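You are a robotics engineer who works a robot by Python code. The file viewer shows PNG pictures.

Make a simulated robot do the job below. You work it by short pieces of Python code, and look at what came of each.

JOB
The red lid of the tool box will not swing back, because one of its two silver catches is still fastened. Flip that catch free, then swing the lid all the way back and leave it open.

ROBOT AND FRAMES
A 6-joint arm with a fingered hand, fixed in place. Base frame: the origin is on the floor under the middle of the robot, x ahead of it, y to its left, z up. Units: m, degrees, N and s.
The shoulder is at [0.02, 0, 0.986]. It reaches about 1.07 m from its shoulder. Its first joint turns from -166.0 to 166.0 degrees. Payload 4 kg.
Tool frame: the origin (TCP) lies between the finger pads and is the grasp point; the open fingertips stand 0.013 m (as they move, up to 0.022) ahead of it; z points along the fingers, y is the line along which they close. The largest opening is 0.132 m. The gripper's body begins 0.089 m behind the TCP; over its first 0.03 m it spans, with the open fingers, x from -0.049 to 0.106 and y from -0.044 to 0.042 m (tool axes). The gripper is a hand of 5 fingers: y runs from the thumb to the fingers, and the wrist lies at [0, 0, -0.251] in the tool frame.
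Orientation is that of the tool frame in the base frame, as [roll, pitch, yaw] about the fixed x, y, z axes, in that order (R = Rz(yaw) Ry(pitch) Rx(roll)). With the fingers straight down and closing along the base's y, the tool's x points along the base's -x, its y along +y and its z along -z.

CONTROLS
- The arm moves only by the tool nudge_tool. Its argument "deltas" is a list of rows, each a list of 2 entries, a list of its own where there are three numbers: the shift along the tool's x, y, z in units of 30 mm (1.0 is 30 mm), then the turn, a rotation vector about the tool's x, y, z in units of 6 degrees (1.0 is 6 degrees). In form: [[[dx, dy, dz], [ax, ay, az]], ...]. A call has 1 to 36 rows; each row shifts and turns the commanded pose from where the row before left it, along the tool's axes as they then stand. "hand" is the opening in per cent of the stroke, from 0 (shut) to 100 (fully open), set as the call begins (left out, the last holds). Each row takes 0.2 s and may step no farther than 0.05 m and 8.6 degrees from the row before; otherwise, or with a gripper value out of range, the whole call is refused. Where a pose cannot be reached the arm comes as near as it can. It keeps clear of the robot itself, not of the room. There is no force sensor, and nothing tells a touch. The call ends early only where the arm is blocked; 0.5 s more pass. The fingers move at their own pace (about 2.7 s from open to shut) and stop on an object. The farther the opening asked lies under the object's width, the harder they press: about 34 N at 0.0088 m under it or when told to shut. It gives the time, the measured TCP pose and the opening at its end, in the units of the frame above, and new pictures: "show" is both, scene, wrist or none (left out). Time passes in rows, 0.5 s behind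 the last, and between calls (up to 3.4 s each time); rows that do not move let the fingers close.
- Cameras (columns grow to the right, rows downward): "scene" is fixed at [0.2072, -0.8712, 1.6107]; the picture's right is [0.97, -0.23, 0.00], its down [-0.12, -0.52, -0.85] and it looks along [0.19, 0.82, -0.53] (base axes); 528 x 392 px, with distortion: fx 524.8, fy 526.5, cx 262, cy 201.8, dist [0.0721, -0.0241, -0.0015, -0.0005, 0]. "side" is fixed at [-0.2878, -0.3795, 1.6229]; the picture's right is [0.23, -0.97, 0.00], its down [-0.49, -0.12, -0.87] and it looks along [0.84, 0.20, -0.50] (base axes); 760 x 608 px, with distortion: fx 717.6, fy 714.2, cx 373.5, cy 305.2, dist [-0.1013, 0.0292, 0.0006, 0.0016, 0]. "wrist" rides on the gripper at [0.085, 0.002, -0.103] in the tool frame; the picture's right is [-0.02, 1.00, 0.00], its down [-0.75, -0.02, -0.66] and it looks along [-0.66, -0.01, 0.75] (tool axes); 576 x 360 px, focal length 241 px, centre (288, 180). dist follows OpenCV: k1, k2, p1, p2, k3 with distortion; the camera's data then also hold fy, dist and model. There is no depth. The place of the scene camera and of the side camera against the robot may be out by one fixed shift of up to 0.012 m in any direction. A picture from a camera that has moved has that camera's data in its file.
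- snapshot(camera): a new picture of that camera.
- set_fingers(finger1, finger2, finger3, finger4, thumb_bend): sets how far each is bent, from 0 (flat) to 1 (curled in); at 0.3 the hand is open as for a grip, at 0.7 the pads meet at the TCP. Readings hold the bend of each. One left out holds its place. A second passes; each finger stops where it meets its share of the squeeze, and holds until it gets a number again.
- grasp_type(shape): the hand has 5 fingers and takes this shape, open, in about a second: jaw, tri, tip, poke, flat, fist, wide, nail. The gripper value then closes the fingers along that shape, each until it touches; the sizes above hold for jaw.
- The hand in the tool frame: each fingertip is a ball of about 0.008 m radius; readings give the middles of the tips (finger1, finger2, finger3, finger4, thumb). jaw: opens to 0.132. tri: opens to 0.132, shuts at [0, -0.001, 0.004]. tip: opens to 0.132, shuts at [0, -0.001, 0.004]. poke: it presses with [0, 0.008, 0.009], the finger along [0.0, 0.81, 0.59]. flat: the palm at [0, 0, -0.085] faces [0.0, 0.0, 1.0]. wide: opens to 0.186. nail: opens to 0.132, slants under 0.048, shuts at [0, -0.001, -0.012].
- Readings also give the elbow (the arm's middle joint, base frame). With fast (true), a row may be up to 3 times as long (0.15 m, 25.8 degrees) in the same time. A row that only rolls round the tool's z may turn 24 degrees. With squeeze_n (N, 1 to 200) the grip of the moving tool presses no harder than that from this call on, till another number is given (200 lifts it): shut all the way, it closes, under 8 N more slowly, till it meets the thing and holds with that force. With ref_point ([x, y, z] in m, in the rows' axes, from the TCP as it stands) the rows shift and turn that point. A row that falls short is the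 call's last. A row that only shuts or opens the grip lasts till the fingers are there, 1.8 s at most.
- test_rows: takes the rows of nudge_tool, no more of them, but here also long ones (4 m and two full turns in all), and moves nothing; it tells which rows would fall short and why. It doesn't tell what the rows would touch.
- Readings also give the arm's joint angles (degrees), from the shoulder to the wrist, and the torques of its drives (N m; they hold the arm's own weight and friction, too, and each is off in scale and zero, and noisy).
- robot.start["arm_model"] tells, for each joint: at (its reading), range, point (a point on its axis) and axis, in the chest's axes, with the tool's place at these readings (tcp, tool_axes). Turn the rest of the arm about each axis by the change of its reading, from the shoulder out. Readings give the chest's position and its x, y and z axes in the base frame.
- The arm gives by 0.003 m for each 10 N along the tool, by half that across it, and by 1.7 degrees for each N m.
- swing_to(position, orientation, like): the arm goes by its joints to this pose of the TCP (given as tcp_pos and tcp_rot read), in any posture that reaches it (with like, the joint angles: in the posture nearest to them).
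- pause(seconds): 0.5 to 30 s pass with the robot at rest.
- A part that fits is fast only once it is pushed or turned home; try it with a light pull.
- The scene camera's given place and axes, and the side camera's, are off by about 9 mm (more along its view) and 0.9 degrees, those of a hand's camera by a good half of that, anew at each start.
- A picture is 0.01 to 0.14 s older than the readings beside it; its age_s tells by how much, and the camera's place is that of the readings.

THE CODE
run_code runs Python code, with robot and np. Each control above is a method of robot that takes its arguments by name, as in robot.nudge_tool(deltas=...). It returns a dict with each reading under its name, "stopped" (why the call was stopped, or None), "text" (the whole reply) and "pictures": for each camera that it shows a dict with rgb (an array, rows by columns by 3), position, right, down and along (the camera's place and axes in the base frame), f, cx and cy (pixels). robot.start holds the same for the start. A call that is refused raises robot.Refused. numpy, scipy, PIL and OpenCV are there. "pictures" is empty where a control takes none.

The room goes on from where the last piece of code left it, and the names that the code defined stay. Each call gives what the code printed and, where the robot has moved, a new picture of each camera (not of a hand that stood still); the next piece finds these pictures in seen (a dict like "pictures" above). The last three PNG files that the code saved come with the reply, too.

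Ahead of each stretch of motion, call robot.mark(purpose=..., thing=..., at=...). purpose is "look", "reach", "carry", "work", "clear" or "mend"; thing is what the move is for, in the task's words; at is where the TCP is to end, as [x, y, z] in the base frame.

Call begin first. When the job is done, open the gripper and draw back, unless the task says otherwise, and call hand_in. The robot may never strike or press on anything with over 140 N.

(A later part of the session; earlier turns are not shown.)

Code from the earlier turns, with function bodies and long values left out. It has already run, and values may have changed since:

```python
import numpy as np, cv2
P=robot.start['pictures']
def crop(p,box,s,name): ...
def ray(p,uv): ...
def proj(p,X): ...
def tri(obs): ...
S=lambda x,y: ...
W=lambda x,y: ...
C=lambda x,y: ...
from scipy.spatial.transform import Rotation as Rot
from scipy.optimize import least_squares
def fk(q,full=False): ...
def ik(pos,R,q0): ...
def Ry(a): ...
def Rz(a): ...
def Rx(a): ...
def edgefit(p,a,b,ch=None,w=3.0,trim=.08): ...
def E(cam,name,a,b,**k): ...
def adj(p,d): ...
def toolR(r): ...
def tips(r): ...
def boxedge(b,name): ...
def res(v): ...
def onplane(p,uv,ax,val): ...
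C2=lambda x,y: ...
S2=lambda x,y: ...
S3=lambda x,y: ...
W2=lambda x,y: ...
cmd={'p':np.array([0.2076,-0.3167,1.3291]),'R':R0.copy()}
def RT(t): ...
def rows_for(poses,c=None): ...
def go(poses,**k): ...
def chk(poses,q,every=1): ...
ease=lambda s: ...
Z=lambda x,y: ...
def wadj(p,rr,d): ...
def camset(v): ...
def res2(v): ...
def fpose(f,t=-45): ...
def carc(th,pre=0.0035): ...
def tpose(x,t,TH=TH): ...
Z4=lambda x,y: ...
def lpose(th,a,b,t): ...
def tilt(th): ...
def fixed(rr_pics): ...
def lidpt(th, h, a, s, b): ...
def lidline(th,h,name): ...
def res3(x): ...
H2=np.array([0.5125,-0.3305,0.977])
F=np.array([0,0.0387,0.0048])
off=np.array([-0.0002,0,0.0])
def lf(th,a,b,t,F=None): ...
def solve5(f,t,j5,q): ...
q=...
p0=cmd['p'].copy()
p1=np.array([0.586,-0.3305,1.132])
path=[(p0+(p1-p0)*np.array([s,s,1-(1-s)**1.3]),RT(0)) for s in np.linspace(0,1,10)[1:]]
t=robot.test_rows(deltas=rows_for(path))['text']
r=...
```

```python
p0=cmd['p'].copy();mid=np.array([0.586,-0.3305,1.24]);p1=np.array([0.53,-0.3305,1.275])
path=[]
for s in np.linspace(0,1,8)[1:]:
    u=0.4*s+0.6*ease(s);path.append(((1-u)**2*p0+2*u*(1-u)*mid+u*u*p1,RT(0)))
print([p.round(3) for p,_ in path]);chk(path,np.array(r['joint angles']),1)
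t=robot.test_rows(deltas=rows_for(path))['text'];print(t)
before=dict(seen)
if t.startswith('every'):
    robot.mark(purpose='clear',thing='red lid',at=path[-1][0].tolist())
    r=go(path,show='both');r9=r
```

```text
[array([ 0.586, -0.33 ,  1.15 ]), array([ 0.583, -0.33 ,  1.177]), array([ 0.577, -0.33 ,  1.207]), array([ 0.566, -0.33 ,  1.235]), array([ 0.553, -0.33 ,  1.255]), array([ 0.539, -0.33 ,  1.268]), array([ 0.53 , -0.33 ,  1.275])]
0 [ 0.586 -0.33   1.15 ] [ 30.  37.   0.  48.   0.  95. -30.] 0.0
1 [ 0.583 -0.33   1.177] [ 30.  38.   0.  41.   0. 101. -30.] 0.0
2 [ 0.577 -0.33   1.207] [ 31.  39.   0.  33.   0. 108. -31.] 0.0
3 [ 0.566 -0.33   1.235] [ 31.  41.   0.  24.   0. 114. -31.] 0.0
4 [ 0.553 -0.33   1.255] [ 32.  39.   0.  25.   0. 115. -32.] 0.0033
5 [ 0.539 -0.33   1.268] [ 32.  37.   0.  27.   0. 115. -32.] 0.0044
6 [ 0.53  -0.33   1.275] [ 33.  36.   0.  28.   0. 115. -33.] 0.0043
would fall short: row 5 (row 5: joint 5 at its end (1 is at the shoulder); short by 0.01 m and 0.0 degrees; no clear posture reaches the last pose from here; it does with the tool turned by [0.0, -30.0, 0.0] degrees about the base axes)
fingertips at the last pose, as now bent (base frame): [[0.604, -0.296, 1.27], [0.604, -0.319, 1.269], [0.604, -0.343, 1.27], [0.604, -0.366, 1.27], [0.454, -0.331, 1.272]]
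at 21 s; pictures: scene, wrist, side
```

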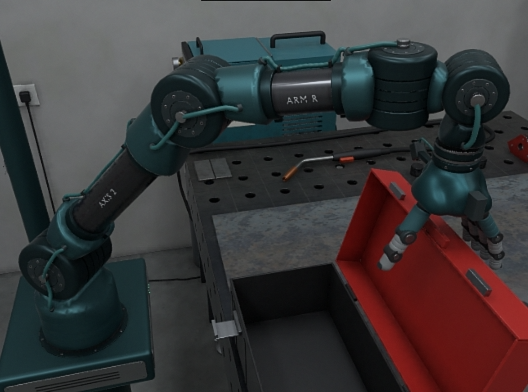

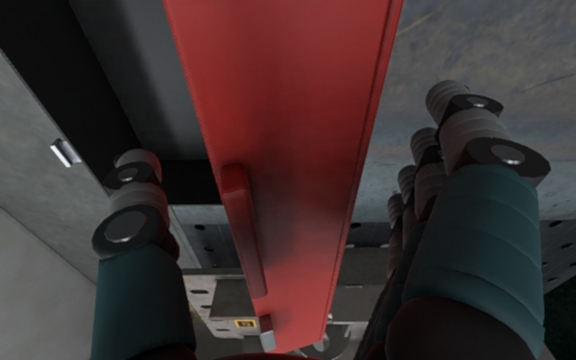

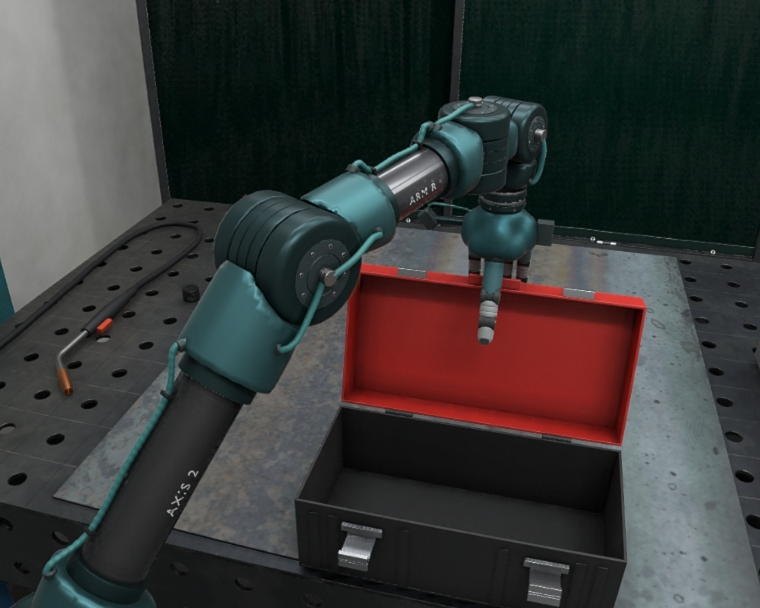

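```python
path=[(np.array([x,-0.3305,z]),RT(0)) for x,z in [(0.585,1.15),(0.582,1.177),(0.573,1.205),(0.553,1.23),(0.521,1.25),(0.487,1.264),(0.462,1.272),(0.45,1.275)]]
t=robot.test_rows(deltas=rows_for(path))['text'];print(t)
if t.startswith('every'):
    robot.mark(purpose='clear',thing='red lid',at=path[-1][0].tolist())
    r=go(path,show='both');r9=r
```

```text
every row is in reach
fingertips at the last pose, as now bent (base frame): [[0.524, -0.296, 1.27], [0.524, -0.319, 1.269], [0.524, -0.343, 1.27], [0.524, -0.366, 1.27], [0.374, -0.331, 1.272]]
clock: 22.6
tcp_pos: [0.4498, -0.3308, 1.276]
tcp_rot: [-180.0, 0.3, 89.9]
width: 0.1313
shape: jaw
bend: [0.3, 0.29, 0.3, 0.3, 0.24]
fingertips: [[0.0349, 0.0739, 0.0047], [0.0113, 0.0737, 0.0058], [-0.0127, 0.0739, 0.0056], [-0.0349, 0.0732, 0.0046], [-0.0003, -0.0757, 0.0029]]
joint angles: [37.6, 22.2, 0.0, 52.1, -0.8, 105.5, -36.8]
joint torques: [-0.05, -18.68, 0.14, -12.89, 0.01, -0.02, 0.05]
elbow: [0.1845, -0.1272, 1.391]
joints allow a turn about the tool's z of: [210.0, -130.0]
chest position: [0.0003, 0.0009, 0.9857]
chest axes: [[1.0, 0.0, 0.0], [0.0, 1.0, 0.0], [0.0, 0.0, 1.0]]
stopped None err [-0.0002 -0.0003  0.001 ] [-0.3  0.  -0.1]
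tips [[0.5238, -0.2961, 1.2711], [0.5235, -0.3197, 1.2701], [0.5237, -0.3437, 1.2705], [0.5229, -0.3659, 1.2716], [0.3741, -0.331, 1.2731]]
at 23 s; pictures: scene, wrist, side
```

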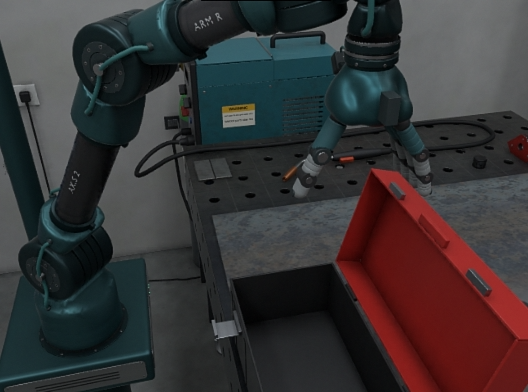

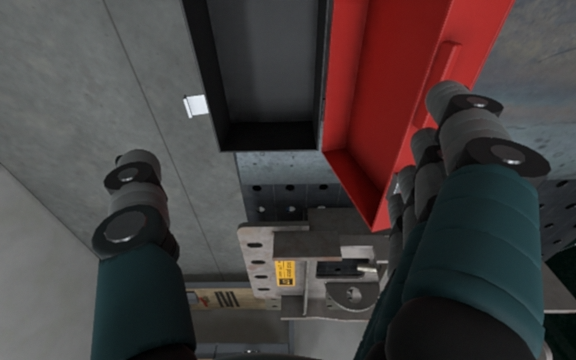

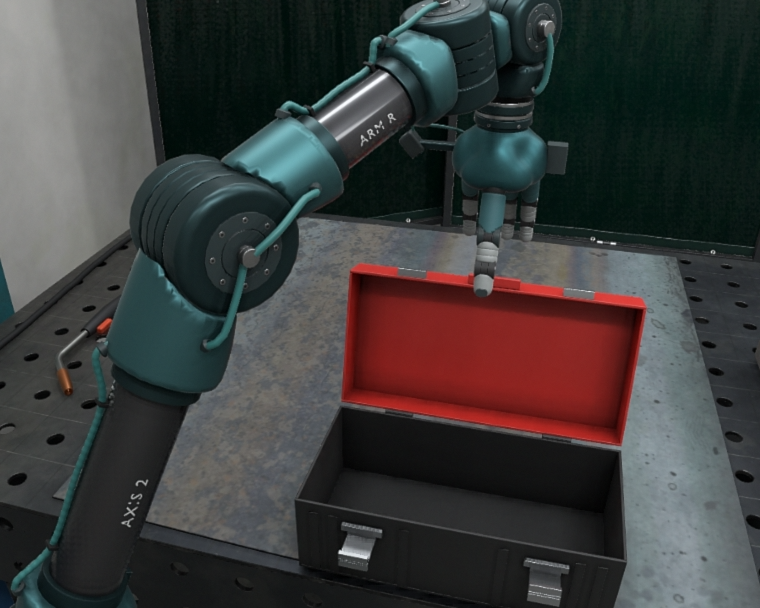

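```python
X9=fixed(seen)
ed=[('scene','rimL',(336,260),(371,170),{}),('scene','topF',(440,214),(525,302),{})]
ed=[(c,n,edgefit(X9[c],a,b,w=4,**k)) for c,n,a,b,k in ed]
def res4(x):
    rr=[]
    for c,n,pp in ed:
        a,d=lidline(x[0],[0.0043,-0.0015],n);nn=np.cross(a-X9[c]['position'],d);nn/=np.linalg.norm(nn)
        rr+=[nn@ray(X9[c],uv)[1]*X9[c]['f'] for uv in pp[::3]]
    return np.array(rr)
s=least_squares(res4,[104]);print('lid angle',s.x,s.fun.round(1))
g=lambda p,b:np.asarray(p['rgb']).astype(np.float32).mean(2)[b[1]:b[3],b[0]:b[2]].copy()
print('box shift px',cv2.phaseCorrelate(g(P['side'],(296,535,400,590)),g(seen['side'],(296,535,400,590))))
print('lid shift px since release',cv2.phaseCorrelate(g(before['side'],(560,275,660,400)),g(seen['side'],(560,275,660,400))))
```

```text
lid angle [104.04933393] [ 0.5  0.2 -0.1 -0.5 -0.6 -0.3 -0.3 -0.2 -0.4 -0.6]
box shift px ((-0.07653728091823098, 0.12118113138260256), 0.7395505548995218)
lid shift px since release ((0.01235650748291306, 0.4693782446130115), 0.9852874633789063)
at 23 s; pictures: none, as the robot has not moved
```

Request:
hand_in()

```text
Handed in.
```

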